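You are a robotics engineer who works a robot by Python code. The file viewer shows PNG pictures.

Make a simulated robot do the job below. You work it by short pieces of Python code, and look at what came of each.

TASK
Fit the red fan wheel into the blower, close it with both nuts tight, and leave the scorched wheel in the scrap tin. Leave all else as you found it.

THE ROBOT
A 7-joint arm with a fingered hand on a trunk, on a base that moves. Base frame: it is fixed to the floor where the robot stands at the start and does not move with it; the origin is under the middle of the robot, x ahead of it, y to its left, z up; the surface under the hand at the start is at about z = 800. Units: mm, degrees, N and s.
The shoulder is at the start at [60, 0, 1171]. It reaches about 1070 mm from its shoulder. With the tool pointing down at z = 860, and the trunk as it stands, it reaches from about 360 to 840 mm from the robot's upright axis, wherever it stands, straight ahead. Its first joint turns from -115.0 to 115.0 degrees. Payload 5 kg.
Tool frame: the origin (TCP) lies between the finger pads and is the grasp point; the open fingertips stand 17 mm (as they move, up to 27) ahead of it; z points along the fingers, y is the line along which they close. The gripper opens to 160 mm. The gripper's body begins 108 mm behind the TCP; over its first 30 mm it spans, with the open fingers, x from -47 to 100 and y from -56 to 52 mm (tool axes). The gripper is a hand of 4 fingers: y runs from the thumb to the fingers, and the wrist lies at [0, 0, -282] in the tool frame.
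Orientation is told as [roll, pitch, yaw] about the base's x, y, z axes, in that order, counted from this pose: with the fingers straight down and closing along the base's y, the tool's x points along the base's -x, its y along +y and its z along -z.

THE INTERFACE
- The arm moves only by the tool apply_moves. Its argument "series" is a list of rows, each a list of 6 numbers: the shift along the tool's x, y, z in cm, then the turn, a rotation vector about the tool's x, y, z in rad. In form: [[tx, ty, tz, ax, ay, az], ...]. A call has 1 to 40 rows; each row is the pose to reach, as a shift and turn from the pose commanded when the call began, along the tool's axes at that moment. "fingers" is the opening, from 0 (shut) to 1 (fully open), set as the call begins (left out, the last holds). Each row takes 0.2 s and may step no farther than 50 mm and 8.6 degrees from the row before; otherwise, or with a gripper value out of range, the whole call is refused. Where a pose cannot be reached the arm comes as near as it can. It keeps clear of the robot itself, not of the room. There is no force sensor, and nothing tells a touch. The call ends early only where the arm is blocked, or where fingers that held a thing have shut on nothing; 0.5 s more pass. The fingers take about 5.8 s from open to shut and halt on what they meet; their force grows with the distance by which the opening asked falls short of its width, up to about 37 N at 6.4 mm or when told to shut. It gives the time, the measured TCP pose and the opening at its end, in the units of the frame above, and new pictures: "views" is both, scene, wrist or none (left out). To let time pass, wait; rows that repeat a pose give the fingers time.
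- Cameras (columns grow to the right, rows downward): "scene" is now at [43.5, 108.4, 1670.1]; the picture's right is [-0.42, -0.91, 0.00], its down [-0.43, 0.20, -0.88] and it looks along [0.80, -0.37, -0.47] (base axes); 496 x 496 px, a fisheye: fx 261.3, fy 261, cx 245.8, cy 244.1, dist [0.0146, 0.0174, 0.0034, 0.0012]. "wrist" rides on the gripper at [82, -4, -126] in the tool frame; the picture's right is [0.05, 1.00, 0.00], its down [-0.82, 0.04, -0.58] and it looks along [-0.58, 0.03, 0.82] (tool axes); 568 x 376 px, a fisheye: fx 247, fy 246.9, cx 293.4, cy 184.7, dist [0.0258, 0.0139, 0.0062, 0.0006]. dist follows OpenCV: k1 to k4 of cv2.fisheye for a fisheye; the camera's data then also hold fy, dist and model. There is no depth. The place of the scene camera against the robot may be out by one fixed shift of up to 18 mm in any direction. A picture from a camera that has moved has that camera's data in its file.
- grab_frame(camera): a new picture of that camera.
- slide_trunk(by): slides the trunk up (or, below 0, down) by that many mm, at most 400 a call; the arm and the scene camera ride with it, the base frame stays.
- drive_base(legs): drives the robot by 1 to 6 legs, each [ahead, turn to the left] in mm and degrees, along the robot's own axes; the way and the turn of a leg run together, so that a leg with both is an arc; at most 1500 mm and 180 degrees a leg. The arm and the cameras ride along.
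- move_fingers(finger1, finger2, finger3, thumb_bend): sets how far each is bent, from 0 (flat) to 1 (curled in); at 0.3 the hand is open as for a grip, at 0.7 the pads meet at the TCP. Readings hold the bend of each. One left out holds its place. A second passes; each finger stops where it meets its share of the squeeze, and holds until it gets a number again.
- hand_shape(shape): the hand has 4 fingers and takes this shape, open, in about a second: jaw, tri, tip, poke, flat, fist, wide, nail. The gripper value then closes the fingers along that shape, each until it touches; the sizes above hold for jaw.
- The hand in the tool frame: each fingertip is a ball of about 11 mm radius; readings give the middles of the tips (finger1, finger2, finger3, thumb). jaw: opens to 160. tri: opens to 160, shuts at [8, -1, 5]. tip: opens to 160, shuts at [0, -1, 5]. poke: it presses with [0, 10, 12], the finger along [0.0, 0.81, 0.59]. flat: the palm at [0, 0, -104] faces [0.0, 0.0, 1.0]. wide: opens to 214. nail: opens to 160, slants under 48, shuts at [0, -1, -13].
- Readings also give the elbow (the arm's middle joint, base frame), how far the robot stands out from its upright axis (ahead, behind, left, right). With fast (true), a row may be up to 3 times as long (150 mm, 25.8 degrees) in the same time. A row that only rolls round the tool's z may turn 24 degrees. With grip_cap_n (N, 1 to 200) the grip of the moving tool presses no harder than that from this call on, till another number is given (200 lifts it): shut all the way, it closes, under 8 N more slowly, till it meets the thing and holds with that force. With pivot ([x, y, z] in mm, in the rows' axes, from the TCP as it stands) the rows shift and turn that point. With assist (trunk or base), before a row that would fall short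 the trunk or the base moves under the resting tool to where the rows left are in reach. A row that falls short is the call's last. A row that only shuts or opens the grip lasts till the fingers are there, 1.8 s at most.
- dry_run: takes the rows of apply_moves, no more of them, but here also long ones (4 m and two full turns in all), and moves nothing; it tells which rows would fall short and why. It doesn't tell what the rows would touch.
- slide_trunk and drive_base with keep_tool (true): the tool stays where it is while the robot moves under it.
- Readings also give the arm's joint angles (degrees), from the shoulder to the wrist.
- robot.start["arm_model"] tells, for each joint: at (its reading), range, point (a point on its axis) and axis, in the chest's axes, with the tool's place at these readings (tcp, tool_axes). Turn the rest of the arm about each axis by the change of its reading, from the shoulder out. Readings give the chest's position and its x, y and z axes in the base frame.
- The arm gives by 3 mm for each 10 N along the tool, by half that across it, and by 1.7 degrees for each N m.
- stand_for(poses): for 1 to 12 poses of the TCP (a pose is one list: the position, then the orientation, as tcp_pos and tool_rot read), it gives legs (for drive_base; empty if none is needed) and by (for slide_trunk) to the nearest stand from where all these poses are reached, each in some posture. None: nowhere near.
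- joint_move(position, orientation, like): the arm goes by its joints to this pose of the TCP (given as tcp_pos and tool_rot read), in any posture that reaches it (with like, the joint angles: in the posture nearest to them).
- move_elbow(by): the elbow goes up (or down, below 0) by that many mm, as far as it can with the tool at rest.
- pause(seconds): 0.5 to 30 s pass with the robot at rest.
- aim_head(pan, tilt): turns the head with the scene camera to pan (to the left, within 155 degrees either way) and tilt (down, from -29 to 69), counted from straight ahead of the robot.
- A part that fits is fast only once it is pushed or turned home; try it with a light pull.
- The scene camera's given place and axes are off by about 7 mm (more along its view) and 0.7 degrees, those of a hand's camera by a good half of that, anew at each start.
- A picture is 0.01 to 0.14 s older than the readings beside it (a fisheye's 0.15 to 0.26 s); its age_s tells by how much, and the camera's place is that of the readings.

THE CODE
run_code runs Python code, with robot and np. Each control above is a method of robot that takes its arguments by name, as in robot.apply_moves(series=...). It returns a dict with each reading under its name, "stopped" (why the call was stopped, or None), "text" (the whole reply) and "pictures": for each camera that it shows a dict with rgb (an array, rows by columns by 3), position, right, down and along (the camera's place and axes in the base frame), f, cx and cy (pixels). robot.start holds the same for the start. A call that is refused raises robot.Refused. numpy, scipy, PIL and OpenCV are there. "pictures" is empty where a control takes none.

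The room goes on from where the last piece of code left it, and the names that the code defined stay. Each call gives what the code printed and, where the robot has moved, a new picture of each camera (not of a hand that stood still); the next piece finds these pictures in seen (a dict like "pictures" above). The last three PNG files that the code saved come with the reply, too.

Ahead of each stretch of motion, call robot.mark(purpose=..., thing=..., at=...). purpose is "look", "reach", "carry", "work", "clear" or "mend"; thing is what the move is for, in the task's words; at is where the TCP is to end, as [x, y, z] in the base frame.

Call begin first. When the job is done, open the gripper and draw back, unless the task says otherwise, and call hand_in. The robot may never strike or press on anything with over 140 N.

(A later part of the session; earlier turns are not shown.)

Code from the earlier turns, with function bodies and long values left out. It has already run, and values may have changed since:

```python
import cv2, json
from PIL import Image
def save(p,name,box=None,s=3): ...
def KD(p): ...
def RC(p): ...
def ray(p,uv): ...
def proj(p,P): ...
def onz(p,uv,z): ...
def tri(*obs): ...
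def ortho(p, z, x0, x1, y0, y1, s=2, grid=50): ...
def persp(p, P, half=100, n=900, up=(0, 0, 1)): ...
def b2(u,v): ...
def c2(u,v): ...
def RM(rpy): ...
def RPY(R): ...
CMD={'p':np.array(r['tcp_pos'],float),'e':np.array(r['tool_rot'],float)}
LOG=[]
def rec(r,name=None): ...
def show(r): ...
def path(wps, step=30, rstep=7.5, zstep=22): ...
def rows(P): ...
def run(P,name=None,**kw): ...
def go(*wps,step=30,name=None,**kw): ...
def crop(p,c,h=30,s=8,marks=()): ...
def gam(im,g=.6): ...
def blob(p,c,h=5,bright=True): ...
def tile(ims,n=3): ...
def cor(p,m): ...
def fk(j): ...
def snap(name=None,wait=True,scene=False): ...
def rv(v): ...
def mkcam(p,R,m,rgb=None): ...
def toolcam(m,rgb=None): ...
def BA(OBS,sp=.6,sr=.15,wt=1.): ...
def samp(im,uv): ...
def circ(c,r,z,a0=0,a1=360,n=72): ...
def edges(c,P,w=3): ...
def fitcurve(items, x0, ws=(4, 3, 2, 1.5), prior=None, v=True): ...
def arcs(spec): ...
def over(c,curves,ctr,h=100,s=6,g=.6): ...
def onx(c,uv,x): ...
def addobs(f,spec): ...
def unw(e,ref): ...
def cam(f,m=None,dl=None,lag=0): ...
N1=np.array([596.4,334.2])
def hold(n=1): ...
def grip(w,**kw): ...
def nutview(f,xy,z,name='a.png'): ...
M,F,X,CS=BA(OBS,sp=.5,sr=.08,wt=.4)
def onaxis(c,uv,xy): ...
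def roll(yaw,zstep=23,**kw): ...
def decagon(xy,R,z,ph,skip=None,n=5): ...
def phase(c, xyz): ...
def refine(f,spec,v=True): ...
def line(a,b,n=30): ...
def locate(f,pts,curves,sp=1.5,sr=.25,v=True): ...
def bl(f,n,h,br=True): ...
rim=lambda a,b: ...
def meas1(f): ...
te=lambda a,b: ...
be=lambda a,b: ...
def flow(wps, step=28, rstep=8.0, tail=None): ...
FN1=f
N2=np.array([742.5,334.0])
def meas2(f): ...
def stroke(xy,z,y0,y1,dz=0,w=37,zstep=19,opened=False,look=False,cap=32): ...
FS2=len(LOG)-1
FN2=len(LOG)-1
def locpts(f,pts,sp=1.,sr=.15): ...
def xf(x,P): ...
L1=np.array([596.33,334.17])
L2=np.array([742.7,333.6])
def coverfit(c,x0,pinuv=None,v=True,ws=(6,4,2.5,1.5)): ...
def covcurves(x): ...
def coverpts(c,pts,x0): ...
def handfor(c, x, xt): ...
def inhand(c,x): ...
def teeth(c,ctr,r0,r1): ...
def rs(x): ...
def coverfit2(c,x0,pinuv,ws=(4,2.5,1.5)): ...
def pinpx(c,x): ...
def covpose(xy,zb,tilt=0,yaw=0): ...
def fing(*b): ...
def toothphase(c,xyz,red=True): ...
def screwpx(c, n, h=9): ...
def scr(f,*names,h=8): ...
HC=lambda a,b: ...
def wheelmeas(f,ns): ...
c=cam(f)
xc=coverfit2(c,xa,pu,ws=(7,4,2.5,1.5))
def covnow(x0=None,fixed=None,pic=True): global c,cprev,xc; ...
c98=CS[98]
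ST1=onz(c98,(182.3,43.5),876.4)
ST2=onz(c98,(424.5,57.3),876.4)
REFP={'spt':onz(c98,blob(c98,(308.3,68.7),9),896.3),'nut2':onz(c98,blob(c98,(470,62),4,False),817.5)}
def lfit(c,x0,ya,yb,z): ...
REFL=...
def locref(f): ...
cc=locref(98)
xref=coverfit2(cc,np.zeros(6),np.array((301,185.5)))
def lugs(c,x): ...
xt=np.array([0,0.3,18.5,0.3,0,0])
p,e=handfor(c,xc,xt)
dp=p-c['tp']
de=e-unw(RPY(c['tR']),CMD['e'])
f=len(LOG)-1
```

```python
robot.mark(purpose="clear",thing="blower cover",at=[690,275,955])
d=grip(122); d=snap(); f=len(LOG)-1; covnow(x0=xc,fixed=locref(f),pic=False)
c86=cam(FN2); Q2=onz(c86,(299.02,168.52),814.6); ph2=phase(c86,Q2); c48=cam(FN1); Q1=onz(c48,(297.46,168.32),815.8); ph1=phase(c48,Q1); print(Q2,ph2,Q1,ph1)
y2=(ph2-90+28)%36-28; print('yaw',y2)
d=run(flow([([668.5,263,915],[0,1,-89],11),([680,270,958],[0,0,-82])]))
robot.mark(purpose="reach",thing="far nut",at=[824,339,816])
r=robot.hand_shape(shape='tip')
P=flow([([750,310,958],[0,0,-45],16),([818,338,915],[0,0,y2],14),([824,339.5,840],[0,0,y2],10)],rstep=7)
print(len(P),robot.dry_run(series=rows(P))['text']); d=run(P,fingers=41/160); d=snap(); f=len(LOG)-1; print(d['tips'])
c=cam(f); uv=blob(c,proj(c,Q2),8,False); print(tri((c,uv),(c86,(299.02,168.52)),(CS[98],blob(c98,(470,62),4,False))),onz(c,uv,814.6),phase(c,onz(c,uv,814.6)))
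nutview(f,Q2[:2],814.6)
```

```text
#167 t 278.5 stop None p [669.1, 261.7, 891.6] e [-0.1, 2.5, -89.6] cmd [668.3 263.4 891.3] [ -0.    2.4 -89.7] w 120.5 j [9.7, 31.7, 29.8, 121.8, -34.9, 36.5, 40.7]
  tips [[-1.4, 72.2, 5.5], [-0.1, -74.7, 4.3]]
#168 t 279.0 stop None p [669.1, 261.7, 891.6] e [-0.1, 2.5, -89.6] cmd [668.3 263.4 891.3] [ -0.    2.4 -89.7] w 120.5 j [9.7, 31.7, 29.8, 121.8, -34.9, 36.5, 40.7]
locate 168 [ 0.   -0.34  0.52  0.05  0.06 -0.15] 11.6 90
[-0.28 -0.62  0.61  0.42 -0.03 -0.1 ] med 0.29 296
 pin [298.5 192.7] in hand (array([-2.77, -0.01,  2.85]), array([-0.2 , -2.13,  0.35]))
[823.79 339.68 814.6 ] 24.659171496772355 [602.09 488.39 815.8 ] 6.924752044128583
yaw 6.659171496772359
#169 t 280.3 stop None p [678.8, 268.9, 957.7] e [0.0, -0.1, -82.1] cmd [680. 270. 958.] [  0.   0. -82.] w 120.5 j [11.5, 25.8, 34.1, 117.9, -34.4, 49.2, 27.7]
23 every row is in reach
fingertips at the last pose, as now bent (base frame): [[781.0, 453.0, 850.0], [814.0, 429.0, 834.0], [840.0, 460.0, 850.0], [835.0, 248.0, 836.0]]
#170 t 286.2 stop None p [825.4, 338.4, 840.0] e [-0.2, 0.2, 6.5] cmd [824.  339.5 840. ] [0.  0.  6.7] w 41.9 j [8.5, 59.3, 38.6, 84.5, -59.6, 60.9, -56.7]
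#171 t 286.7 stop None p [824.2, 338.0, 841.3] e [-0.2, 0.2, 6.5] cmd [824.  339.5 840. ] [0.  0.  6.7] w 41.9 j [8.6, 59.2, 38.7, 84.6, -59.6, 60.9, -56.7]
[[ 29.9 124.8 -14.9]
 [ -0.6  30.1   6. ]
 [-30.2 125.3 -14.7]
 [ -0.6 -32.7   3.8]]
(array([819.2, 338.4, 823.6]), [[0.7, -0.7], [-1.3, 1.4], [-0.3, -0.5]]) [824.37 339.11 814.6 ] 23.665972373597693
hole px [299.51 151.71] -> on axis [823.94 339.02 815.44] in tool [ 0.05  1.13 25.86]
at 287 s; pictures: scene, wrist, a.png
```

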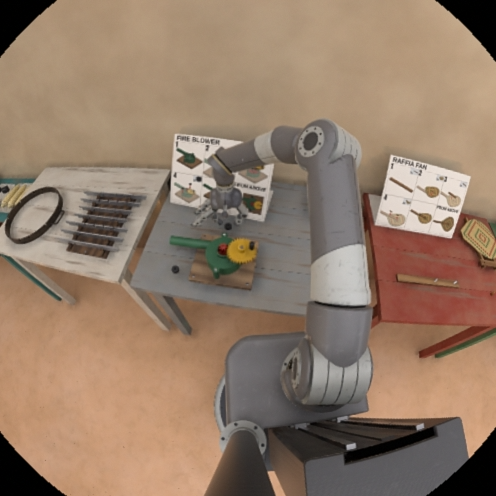

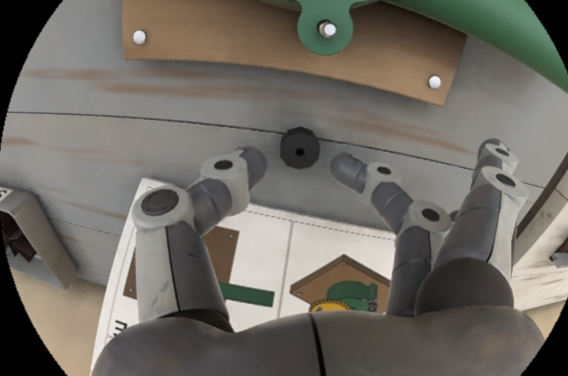

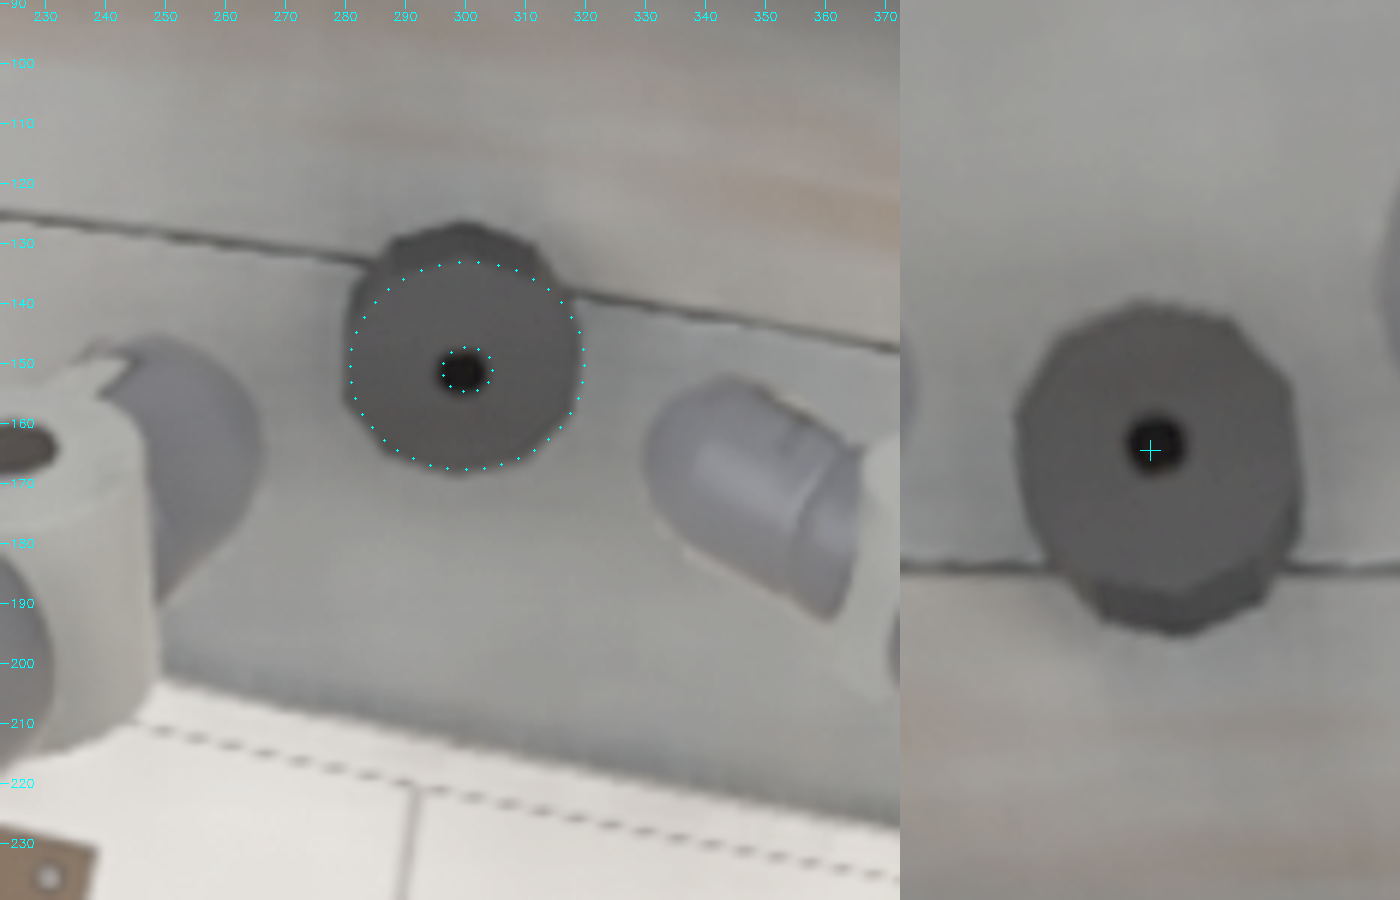

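```python
d=go(([823.8,340,823],[0,0,5],9),([823.8,340,815.5],[0,0,5],4))
d=grip(0,grip_cap_n=25); d=snap(); FP2=len(LOG)-1; print(blob(d['W'],(298,170),8,False))
robot.mark(purpose="carry",thing="far nut",at=[742.5,334,890])
P=flow([([823.8,340,840],[0,0,5],9),([815,339,915],[0,0,15],20),([760,335,932],[0,0,48]),([*N2,928],[0,0,58],10)])
print(len(P),robot.dry_run(series=rows(P))['text']); d=run(P); d=snap(); f=len(LOG)-1; print(blob(d['W'],(298,170),8,False),d['tips'])
Image.fromarray(gam(tile([crop(LOG[k]['W'],(298,155),40,6) for k in (FP2,f,FS2)]),.55)).save('a.png')
```

```text
#172 t 287.8 stop None p [824.5, 339.2, 817.3] e [-0.3, -0.3, 5.1] cmd [823.8 340.  815.5] [0. 0. 5.] w 42.2 j [8.2, 61.6, 38.4, 84.1, -61.5, 59.1, -53.3]
#173 t 289.5 stop None p [826.4, 336.3, 816.7] e [-0.7, -0.2, 5.1] cmd [823.8 340.  815.5] [0. 0. 5.] w 24.8 j [8.2, 61.5, 38.2, 84.1, -61.6, 59.2, -53.3]
  tips [[0.2, 20.7, 4.3], [0.1, -23.6, 3.8]]
#174 t 290.0 stop None p [826.4, 336.4, 816.7] e [-0.7, -0.2, 5.1] cmd [823.8 340.  815.5] [0. 0. 5.] w 24.8 j [8.2, 61.5, 38.2, 84.1, -61.6, 59.2, -53.3]
[299.68 165.47]
14 every row is in reach
fingertips at the last pose, as now bent (base frame): [[639.0, 362.0, 927.0], [725.0, 344.0, 923.0], [669.0, 415.0, 928.0], [762.0, 321.0, 925.0]]
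#175 t 293.3 stop None p [744.7, 332.6, 928.3] e [0.0, 0.0, 58.2] cmd [742.5 334.  928. ] [ 0.  0. 58.] w 23.3 j [17.9, 47.5, 52.1, 101.2, -62.8, 64.2, -99.9]
#176 t 293.8 stop None p [744.5, 332.9, 928.5] e [0.0, -0.1, 58.0] cmd [742.5 334.  928. ] [ 0.  0. 58.] w 24.2 j [17.8, 47.5, 52.0, 101.1, -62.7, 64.3, -99.9]
[300.45 164.75] [[ 30.3  93.7   4.3]
 [ -0.7  21.5   5.5]
 [-30.   93.1   4.6]
 [  0.2 -22.5   3.8]]
at 294 s; pictures: scene, wrist, a.png
```

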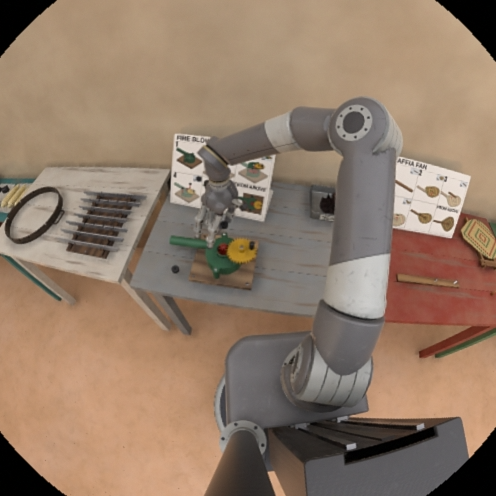

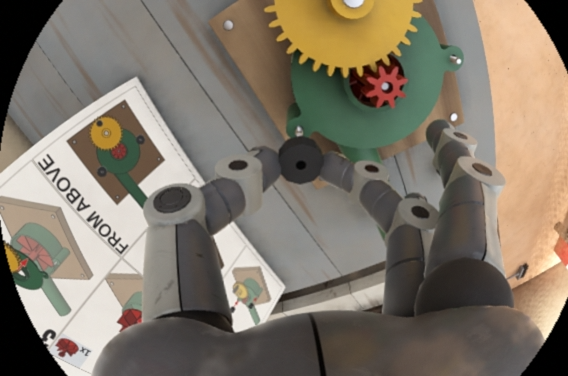

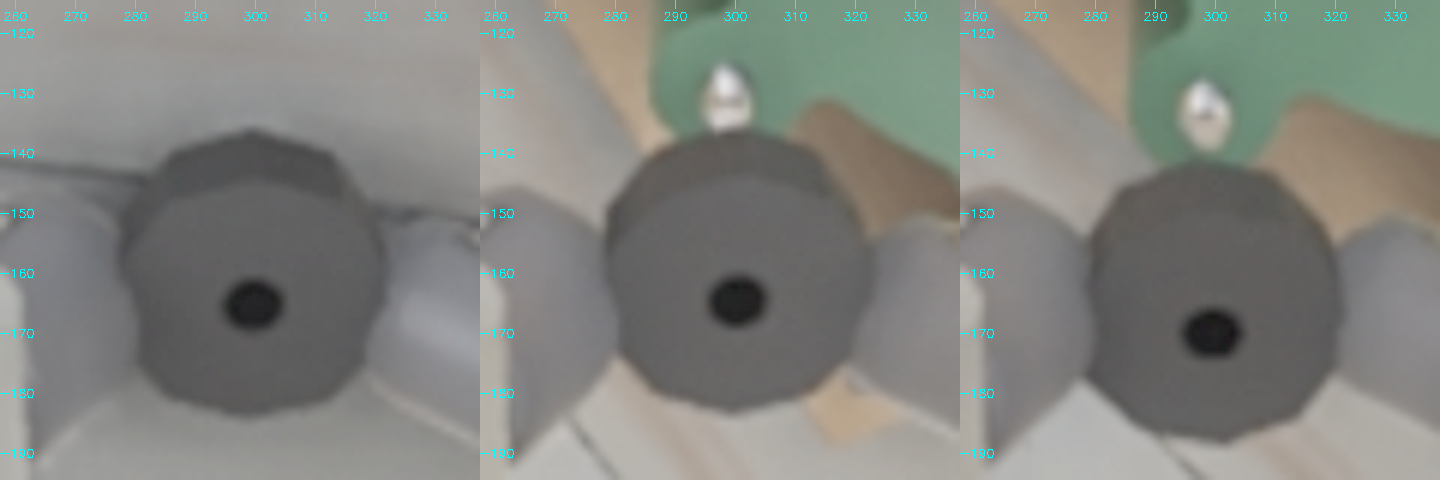

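```python
def nutcurves(x,R,H=12,ex=38):
    # x: top centre in tool, tilt about tool x,y, phase
    Rn=rv([x[3],x[4],0]); out=[]
    def ring(z,a0,a1,n):
        a=np.linspace(a0,a1,n); r=R*np.cos(np.radians(18))/np.cos(np.radians((a-x[5]+18)%36-18)); return np.stack([r*np.cos(np.radians(a)),r*np.sin(np.radians(a)),np.full(n,z)],1)@Rn.T+x[:3]
    return [ring(0,-55,55,30),ring(0,118,242,30),ring(H,-50,50,30),circ([0,0],2.95,0,0,360,24)@Rn.T+x[:3]]
def nutfit(f,R=None,z0=2.,fixz=None,H=12,tilt=.05):
    tc=toolcam(M,LOG[f]['W']['rgb']); uv=blob(tc,(299,168),9,False); p=onz(tc,uv,z0 if fixz is None else fixz); best=None
    for ph in (0,12,24):
        x0=np.r_[p,0,0,ph,R or 14.3,H]
        def pr(x): return np.r_[x[3]*tilt,x[4]*tilt,[(x[6]-R)*5,(x[7]-H)*5]*20 if R else [(x[2]-fixz)*5,x[3],x[4]]*20]
        x=fitcurve([(tc,lambda x,k=k:nutcurves(x,x[6],x[7])[k]) for k in range(4)],x0,ws=(2,1.5,1.2),prior=pr,v=False)
        e=0
        for P in nutcurves(x,x[6],x[7]):
            E,n,ok=edges(tc,P,1.2); e+=np.minimum(np.abs(((proj(tc,P)-E)*n).sum(1)),.6).sum()
        if best is None or e<best[0]: best=(e,x)
    print('nut',f,best[1],round(best[0],1)); return best[1]
cal=[]
for f,xy in ((10,N1),(12,N1),(22,N1),(27,N1),(32,N1),(54,X['n2'])):
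    cc=CS[f]; q=cc['tR'].T@(onaxis(cc,blob(cc,(298,170),8,False),xy)-cc['tp']); cal.append(nutfit(f,fixz=q[2]))
NR,NH=np.mean(cal,0)[6:]; print(NR,NH)
for f in (42,44,80,82,174): nutfit(f,NR,H=NH)
xn=nutfit(176,NR,H=NH)
Image.fromarray(over(toolcam(M,LOG[176]['W']['rgb']),nutcurves(xn,NR,NH),(299,155),36,12,.5)).save('a.png')
```

```text
nut 10 [-0.93 -0.59  0.36 -0.    0.   18.24 14.47 11.71] 16.5
nut 12 [-1.49 -0.03  0.64  0.01  0.   20.94 14.67 11.23] 21.4
nut 22 [-0.05  0.35  1.18  0.01 -0.   25.79 14.49 11.57] 27.2
nut 27 [ 0.5  -0.2   1.08  0.01 -0.01 -5.89 14.47 11.43] 26.1
nut 32 [ 1.14  0.32  0.6   0.   -0.   -5.1  14.51 12.04] 30.7
nut 54 [-0.72 -0.13  1.17  0.01 -0.   17.43 14.51 11.71] 16.8
14.520697068446493 11.615611054144923
nut 42 [ 0.76 -0.68  0.5   0.26  0.09 31.65 14.52 11.62] 25.0
nut 44 [ 0.19 -0.64  1.43  0.8  -0.45 -4.38 14.52 11.62] 20.5
nut 80 [ 1.    0.36 -0.35  1.71  0.13  9.66 14.52 11.62] 18.2
nut 82 [ 0.81  0.4  -0.05  1.99  0.22  9.8  14.52 11.62] 20.4
nut 174 [ 4.52  0.25 -0.67  0.95  0.33 16.82 14.52 11.62] 14.9
nut 176 [ 4.41  0.84  0.45  2.26  0.56 17.12 14.52 11.62] 20.9
at 294 s; pictures: a.png
```

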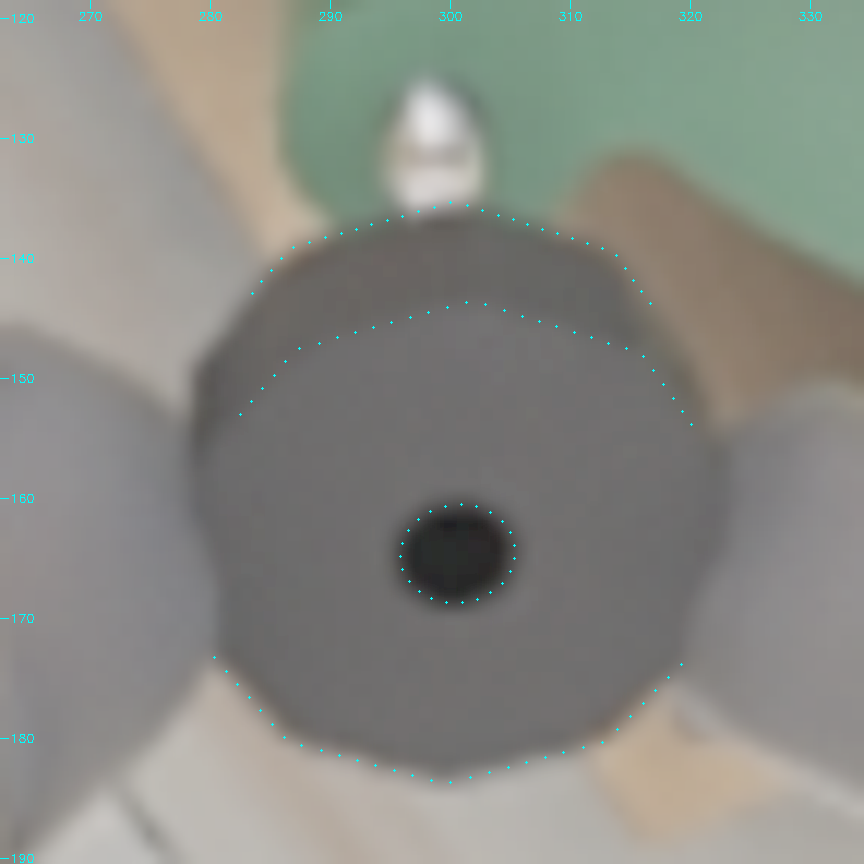

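```python
XS=np.array([-0.13,-1.0,0,0,0,-0.19])   # cover as now seated, relative to the model
def srim(a,b): return xf(XS,rim(a,b))
def loc2(f,names=('sRF','sL')):
    c0=cam(f); pts=scr(f,*names,h=8)
    return locate(f,pts,[srim(-25,-3),srim(22,45),srim(80,155),srim(185,205),xf(XS,circ(L1+[-.4,.3],11,866.5,100,200,12))],sp=1.2,sr=.2)
c=loc2(176); st=onz(c,(298.7,133.8),876.4); print('stud',st,c['tp'])
Image.fromarray(over(c,[circ(st,2.6,876.4,n=16),circ(st,2.9,866.5,n=16),xf(XS,circ(L2+[0,.6],11,866.5))],(299,132),20,16,.8)).save('a.png')
def nutbottom(c,xn): return c['tp']+c['tR']@(xn[:3]+rv([xn[3]*.6,xn[4]*.6,0])@[0,0,18])
xn[:3]=onz(toolcam(M),(300.45,164.75),.7)
TG2=(st[:2]+X['n2'][:2]+ST2[:2])/3; nb=nutbottom(c,xn); print(TG2,nb)
d=go((CMD['p']+np.r_[TG2,880]-nb,CMD['e'],7)); d=snap(); f=len(LOG)-1
c=loc2(f,('sRF','sLF')); nb=nutbottom(c,xn); print(nb,blob(c,(299,168),9,False))
```

```text
locate 176 [ 0.83  1.09 -0.93  0.02  0.51  0.06] 16.7 145
stud [742.49 332.2  876.4 ] [745.33 333.99 927.57]
[742.44 333.24] [742.63 330.53 908.89]
#177 t 295.2 stop None p [743.1, 335.5, 899.3] e [0.1, -0.1, 58.0] cmd [742.3 336.7 899.1] [ 0.  0. 58.] w 23.6 j [16.4, 50.0, 49.9, 101.4, -64.1, 61.3, -97.3]
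#178 t 295.7 stop None p [742.9, 335.4, 899.6] e [0.0, -0.1, 58.0] cmd [742.3 336.7 899.1] [ 0.  0. 58.] w 23.6 j [16.5, 49.9, 49.9, 101.5, -64.1, 61.2, -97.3]
locate 178 [ 1.18 -1.04 -0.86 -0.04  0.19 -0.14] 26.5 135
[741.48 330.88 880.05] [300.45 164.72]
at 296 s; pictures: scene, wrist, a.png
```

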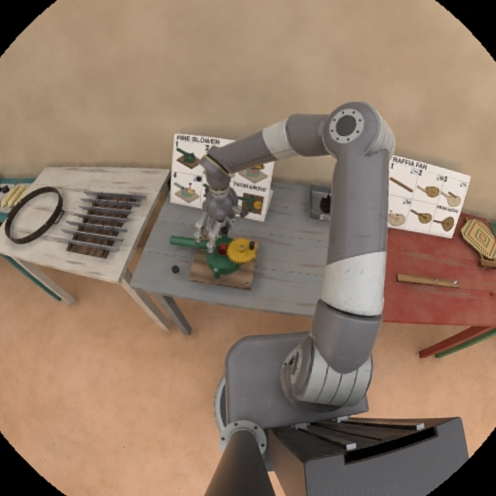

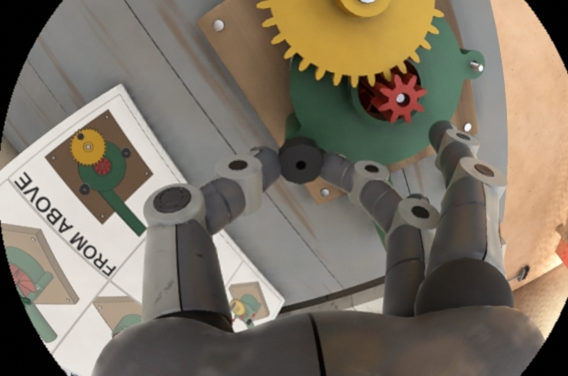

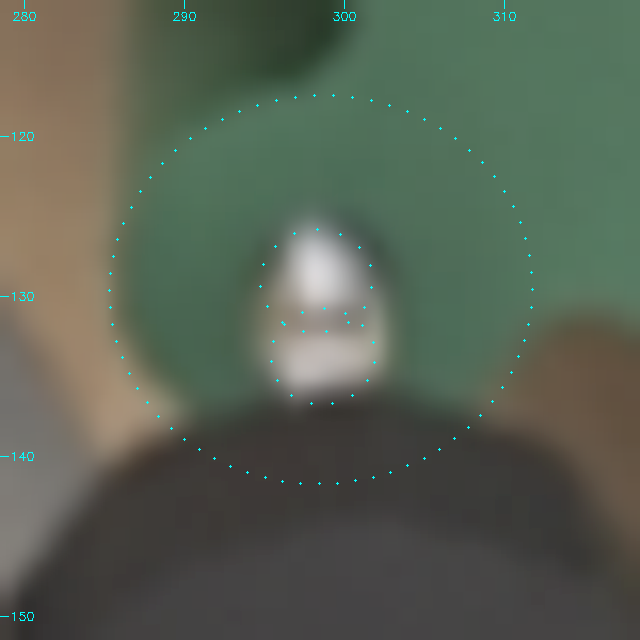

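```python
def patchmatch(cr,cn,P,half=7,s=2.5,srch=4):
    # where does the horizontal patch round P (as seen by cr) appear in cn
    a=ortho(cr,P[2],P[0]-half,P[0]+half,P[1]-half,P[1]+half,s,0); b=ortho(cn,P[2],P[0]-half-srch,P[0]+half+srch,P[1]-half-srch,P[1]+half+srch,s,0)
    m=cv2.matchTemplate(b.astype(np.float32),a.astype(np.float32),cv2.TM_CCOEFF_NORMED); m=cv2.resize(m,None,fx=8,fy=8,interpolation=cv2.INTER_CUBIC); i,j=np.unravel_index(m.argmax(),m.shape)
    di,dj=((i+.5)/8-.5)/s-srch,((j+.5)/8-.5)/s-srch
    return proj(cn,np.array(P)-[di,dj,0]),m.max()
ims=[]
for f in (54,75,178):
    cc=cam(f); ims+=[crop(cc,proj(cc,P),15,8,[proj(cc,P)]) for P in (X['sRF'],X['sLF'],X['sL'],ST1,REFP['spt'],[872.7,203.1,806])]
Image.fromarray(tile(ims,6)).save('a.png')
print([cam(f)['tp'] for f in (54,75,178)])
Image.fromarray(gam(tile([crop(LOG[k]['W'],(298,155),60,4) for k in (54,75,178)]),.6)).save('b.png')
```

```text
[array([741.7, 331.6, 887.2]), array([742.1, 332.8, 889.4]), array([742.9, 335.4, 899.6])]
at 296 s; pictures: a.png, b.png
```

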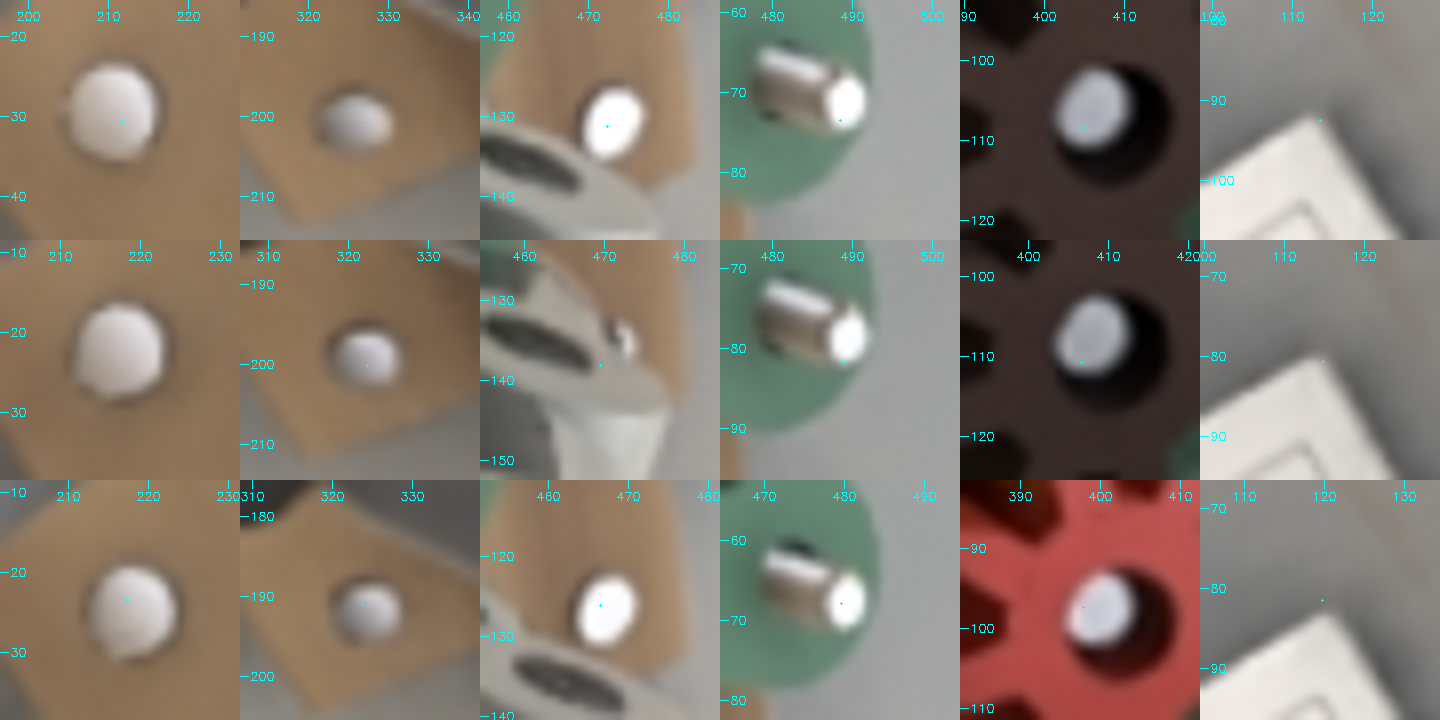

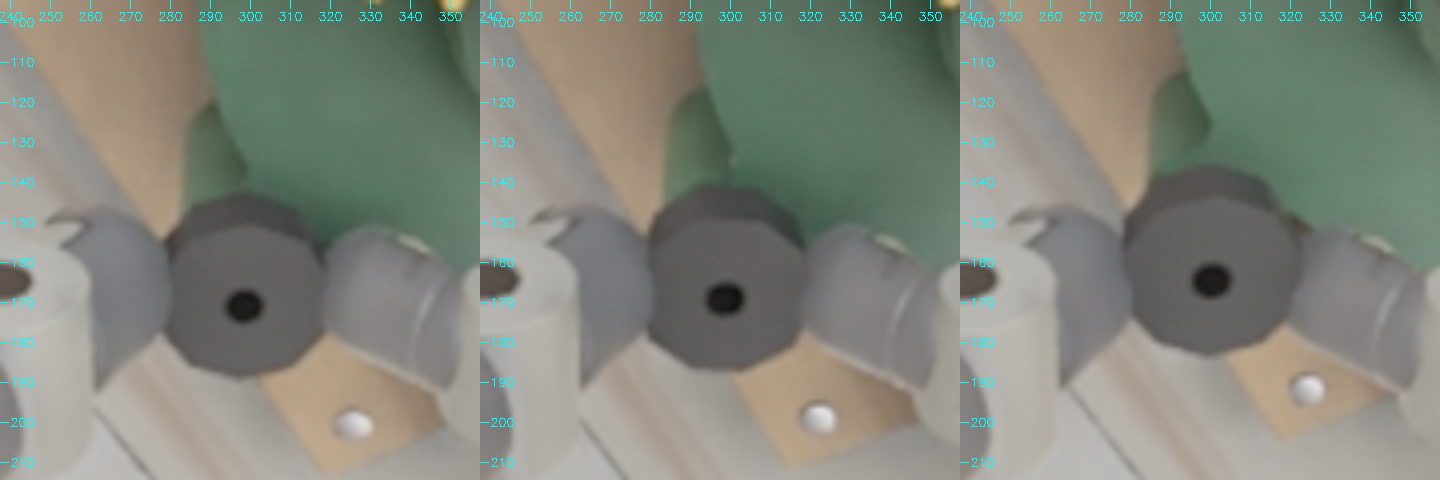

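```python
LM=dict(sRF=X['sRF'],sLF=X['sLF'],sL=X['sL'],st1=ST1,spt=REFP['spt'],sh=np.array([872.7,203.1,806]))
PX={54:dict(sRF=(210.4,29.3),sLF=(325.8,200.8),sL=(473.2,130.8),st1=(489.1,71.2),spt=(406,105.9),sh=(113.5,91.8)),
75:dict(sRF=(217.2,22.3),sLF=(322.1,199.2),st1=(489.5,78.8),spt=(408,107.4),sh=(114,79.8)),
178:dict(sRF=(218,25),sLF=(324.4,192),sL=(467.3,126.8),st1=(480.1,67.8),spt=(400,97.6),sh=(120.5,82.6))}
c54=locpts(54,[(LM[k],v) for k,v in PX[54].items()],sp=1.2,sr=.15)
LM2={k:onz(c54,v,LM[k][2]) for k,v in PX[54].items()}
c75=locpts(75,[(LM2[k],v) for k,v in PX[75].items()],sp=1.5,sr=.2); c=locpts(178,[(LM2[k],v) for k,v in PX[178].items()],sp=1.5,sr=.2)
a=onz(c54,(298.58,171.2),884.9); b=onz(c75,(298.87,169.38),887.95); print(a,b,c54['tR'].T@(a-c54['tp']),c75['tR'].T@(b-c75['tp']))
nutfit(54,NR,H=NH);nutfit(75,NR,H=NH);nutfit(178,NR,H=NH)
print('now',nutbottom(c,xn),c['tp']+c['tR']@xn[:3])
def autoloc(f,cr,LMs,sp=1.5,sr=.2):
    c0=cam(f); pts=[]
    for k,P in LMs.items():
        uv,q=patchmatch(cr,c0,P,half=3.5 if k in('spt','st1') else 7)
        if q>.8: pts.append((P,uv))
        else: print(' skip',k,round(q,2))
    return locpts(f,pts,sp,sr)
ca=autoloc(178,c54,LM2); print(nutbottom(ca,xn))
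ca=autoloc(176,c54,LM2); print(onz(ca,(298.7,133.8),876.4),nutbottom(ca,xn))
```

```text
loc 54 [ 0.29  1.51 -0.73 -0.18  0.02 -0.07] 8.8
loc 75 [ 0.79  1.65 -0.58 -0.04  0.18 -0.13] 3.4
loc 178 [ 0.79 -0.73 -0.38 -0.18  0.24 -0.17] 4.6
[742.65 333.96 884.9 ] [742.56 333.82 887.95] [-1.08 -0.09  1.56] [ 0.7  -0.03  0.88]
nut 54 [-0.77 -0.11  1.27  0.68 -0.01 17.39 14.52 11.62] 16.5
nut 75 [ 1.12 -0.06  0.4   0.8   0.48  2.08 14.52 11.62] 20.4
nut 178 [ 4.75  0.76 -0.09  1.65  0.51 16.72 14.52 11.62] 18.0
now [741.06 331.14 880.54] [740.82 331.49 898.53]
loc 178 [ 0.61 -0.65 -0.12 -0.25  0.08 -0.23] 1.7
[740.94 331.21 880.79]
 skip sLF 0.27
loc 176 [-0.2   1.43  0.52 -0.12  0.06 -0.17] 1.8
[742.13 332.99 876.4 ] [741.74 330.83 910.33]
at 296 s; pictures: none, as the robot has not moved
```

```python
TG2=np.array([742.55,333.8])
d=go((CMD['p']+[1.55,2.6,-.5],CMD['e'],1.6)); d=snap(); f=len(LOG)-1
c=autoloc(f,c54,LM2); nb=nutbottom(c,xn); print(nb,blob(c,(299,168),9,False))
```

```text
#179 t 296.4 stop None p [743.6, 337.5, 898.2] e [0.0, -0.1, 58.0] cmd [743.9 339.3 898.6] [ 0.  0. 58.] w 23.6 j [15.9, 50.2, 49.7, 100.9, -64.2, 61.4, -97.3]
#180 t 296.9 stop None p [743.7, 337.5, 898.4] e [0.0, -0.1, 58.0] cmd [743.9 339.3 898.6] [ 0.  0. 58.] w 23.6 j [15.9, 50.2, 49.8, 101.0, -64.2, 61.4, -97.3]
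loc 180 [ 0.71  0.69  0.12 -0.22  0.13 -0.23] 2.0
[741.81 334.66 879.83] [300.45 164.73]
at 297 s; pictures: scene, wrist
```

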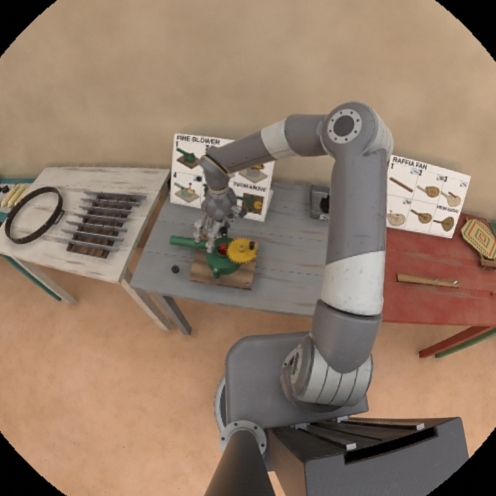

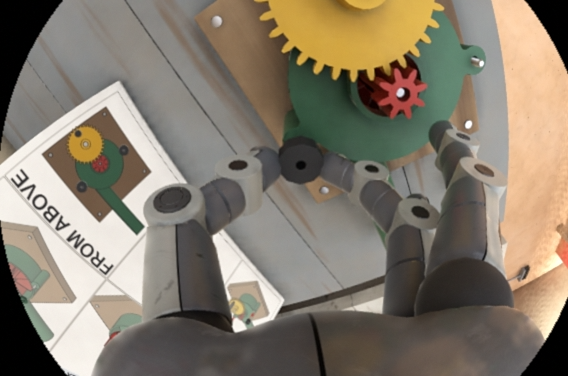

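```python
d=go((CMD['p']+[.6,-.7,-2],CMD['e'],2.3),(CMD['p']+[.6,-.7,-8.5],CMD['e'],2.2)); d=snap(); f=len(LOG)-1
c=autoloc(f,c54,LM2); x=nutfit(f,NR,H=NH); print(nutbottom(c,xn),c['tp']+c['tR']@x[:3],blob(c,(299,168),9,False))
```

```text
#181 t 298.5 stop None p [743.7, 337.0, 889.7] e [0.0, -0.1, 58.0] cmd [744.5 338.6 890.1] [ 0.  0. 58.] w 23.8 j [15.7, 50.8, 49.2, 101.2, -64.6, 60.5, -96.6]
#182 t 299.0 stop None p [743.6, 337.2, 889.4] e [0.0, -0.1, 58.0] cmd [744.5 338.6 890.1] [ 0.  0. 58.] w 24.2 j [15.7, 50.8, 49.2, 101.2, -64.6, 60.4, -96.5]
loc 182 [ 0.73 -0.22  1.22 -0.26  0.09 -0.21] 2.0
nut 182 [ 4.83  0.37  0.24  1.87 -4.   17.22 14.52 11.62] 23.1
[741.76 333.43 871.94] [741.44 333.09 890.4 ] [299.91 164.43]
at 299 s; pictures: scene, wrist
```

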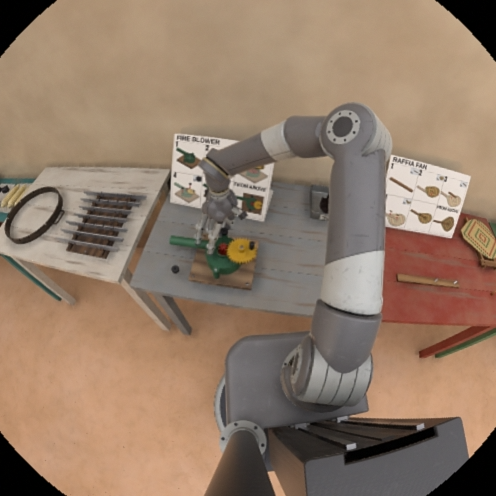

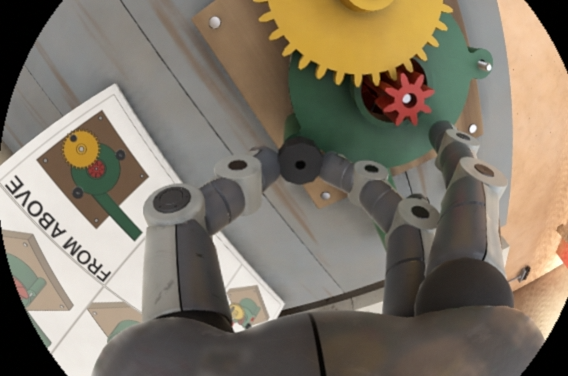

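```python
robot.mark(purpose="work",thing="far nut",at=[742.5,334,886])
d=go((CMD['p']+[.9,.6,-4.3],CMD['e'],2.3)); d=snap(); f=len(LOG)-1
c=autoloc(f,c54,LM2); x=nutfit(f,NR,H=NH); print(c['tp']+c['tR']@x[:3],onaxis(c,blob(c,(299,168),9,False),TG2))
def orbit(off,n0,n1,z0,z1,y0,y1,st=8.2):
    n=int(np.ceil(abs(y1-y0)/st)); P=[]
    for t in np.linspace(0,1,n+1)[1:]:
        e=np.array([0,0,y0+(y1-y0)*t]); P.append((np.r_[np.array(n0)*(1-t)+np.array(n1)*t,z0+(z1-z0)*t]-RM(e)@[off[0],off[1],0],e))
    return P
off=(4.4,.3); n0=(CMD['p']+RM(CMD['e'])@[*off,0])[:2]; print(n0)
Image.fromarray(gam(crop(c,(299,155),45,8),.55)).save('a.png')
```

```text
#183 t 299.9 stop None p [743.2, 338.1, 887.2] e [0.0, -0.1, 58.0] cmd [745.4 339.2 885.8] [ 0.  0. 58.] w 23.8 j [15.3, 51.2, 48.9, 100.8, -64.7, 60.4, -96.5]
#184 t 300.4 stop None p [743.2, 338.1, 887.2] e [0.0, -0.1, 58.0] cmd [745.4 339.2 885.8] [ 0.  0. 58.] w 23.8 j [15.4, 51.2, 48.9, 100.8, -64.7, 60.4, -96.5]
loc 184 [ 1.84  0.04  0.49 -0.23  0.1  -0.21] 2.2
nut 184 [ 5.19 -0.16 -1.06  0.28  0.66 17.19 14.52 11.62] 19.2
[742.41 333.67 888.76] [742.51 333.82 888.54]
[742.78 335.65]
at 300 s; pictures: scene, wrist, a.png
```

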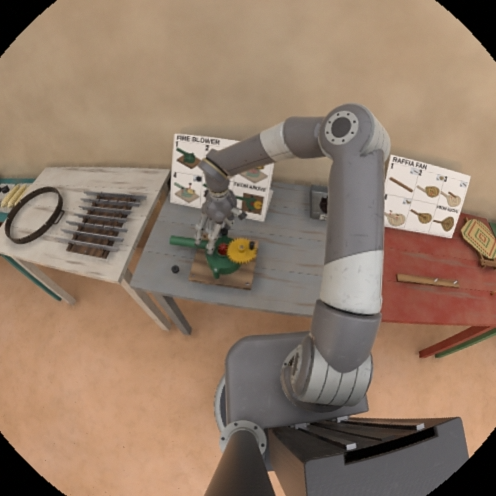

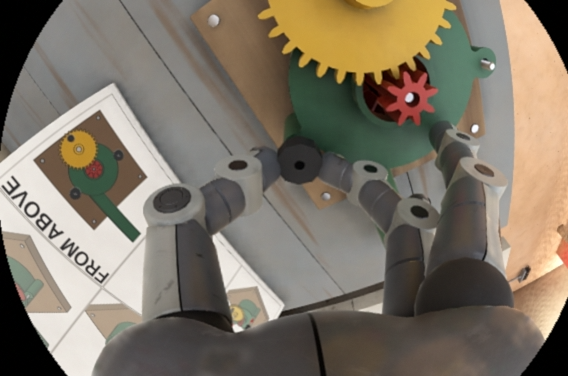

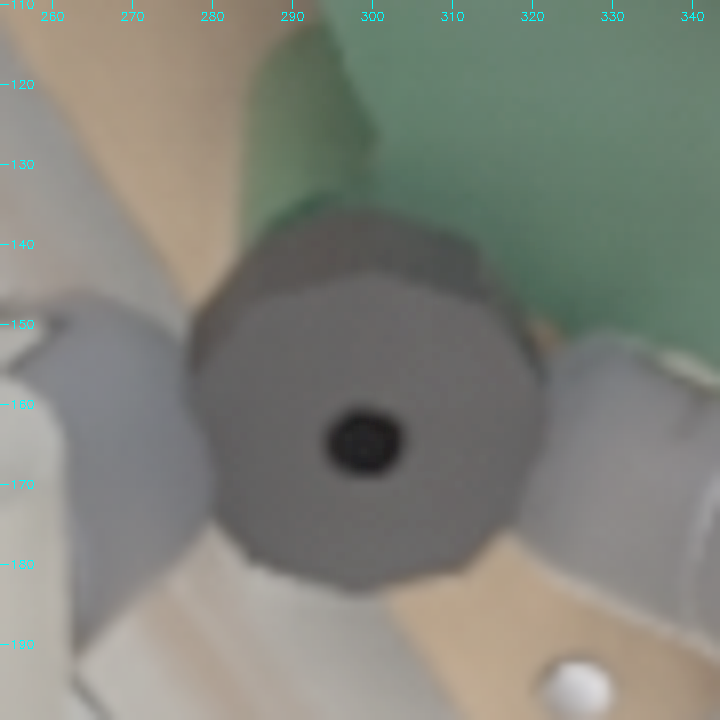

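```python
off=(4.9,0); n0=(CMD['p']+RM(CMD['e'])@[*off,0])[:2]
d=run(orbit(off,n0,N2,885.8,885.2,58,-158)); d=snap(); f=len(LOG)-1; FT1=f
x=nutfit(f,NR,H=NH); T2=216
grip(38); d=run(path([([*N2,888.5],[0,0,-150]),([*N2,888.5],[0,0,50]),([742.7,334.8,888.5],[0,0,58])],rstep=8.3,zstep=23)); d=snap(); f=len(LOG)-1
def h2(f):
    c=autoloc(f,c54,LM2); q=onaxis(c,blob(c,(299,170),9,False),TG2); ph=phase(c,q); print('  NUT',q,'phase',round(ph,1),'in tool',c['tR'].T@(q-c['tp'])); return q,ph
h2(f)
Image.fromarray(gam(tile([crop(LOG[k]['W'],(298,155),50,6) for k in (FT1,f)],2),.55)).save('a.png')
```

```text
#185 t 306.2 stop None p [737.5, 332.3, 888.7] e [0.1, 0.2, -158.2] cmd [738.  332.2 885.2] [   0.    0. -158.] w 24.0 j [-10.0, 39.0, 13.1, 102.9, -25.2, 45.9, 99.1]
#186 t 306.7 stop None p [737.4, 332.3, 888.7] e [0.1, 0.2, -158.2] cmd [738.  332.2 885.2] [   0.    0. -158.] w 24.0 j [-10.1, 39.0, 13.1, 102.9, -25.2, 45.9, 99.1]
nut 186 [ 5.74  0.08 -1.63  0.82 -0.38 17.79 14.52 11.62] 28.8
#187 t 308.2 stop None p [738.0, 331.8, 884.4] e [0.1, 0.2, -158.1] cmd [738.  332.2 885.2] [   0.    0. -158.] w 37.8 j [-10.0, 39.2, 13.1, 102.9, -25.2, 45.7, 99.0]
  tips [[-0.2, 28.8, 5.6], [0.0, -32.0, 4.5]]
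#188 t 310.9 stop None p [742.7, 334.8, 888.5] e [-0.3, 0.1, 58.0] cmd [742.7 334.8 888.5] [ 0.  0. 58.] w 37.7 j [16.0, 50.9, 49.5, 101.7, -65.5, 60.4, -96.0]
#189 t 311.4 stop None p [742.6, 334.8, 888.5] e [-0.4, 0.1, 57.9] cmd [742.7 334.8 888.5] [ 0.  0. 58.] w 37.7 j [16.0, 50.9, 49.4, 101.7, -65.5, 60.4, -95.7]
 skip spt 0.78
loc 189 [ 0.58 -0.45  0.35 -0.11  0.02 -0.19] 1.0
  NUT [742.55 333.8  888.02] phase 2.4 in tool [0.8  0.25 0.83]
at 311 s; pictures: scene, wrist, a.png
```

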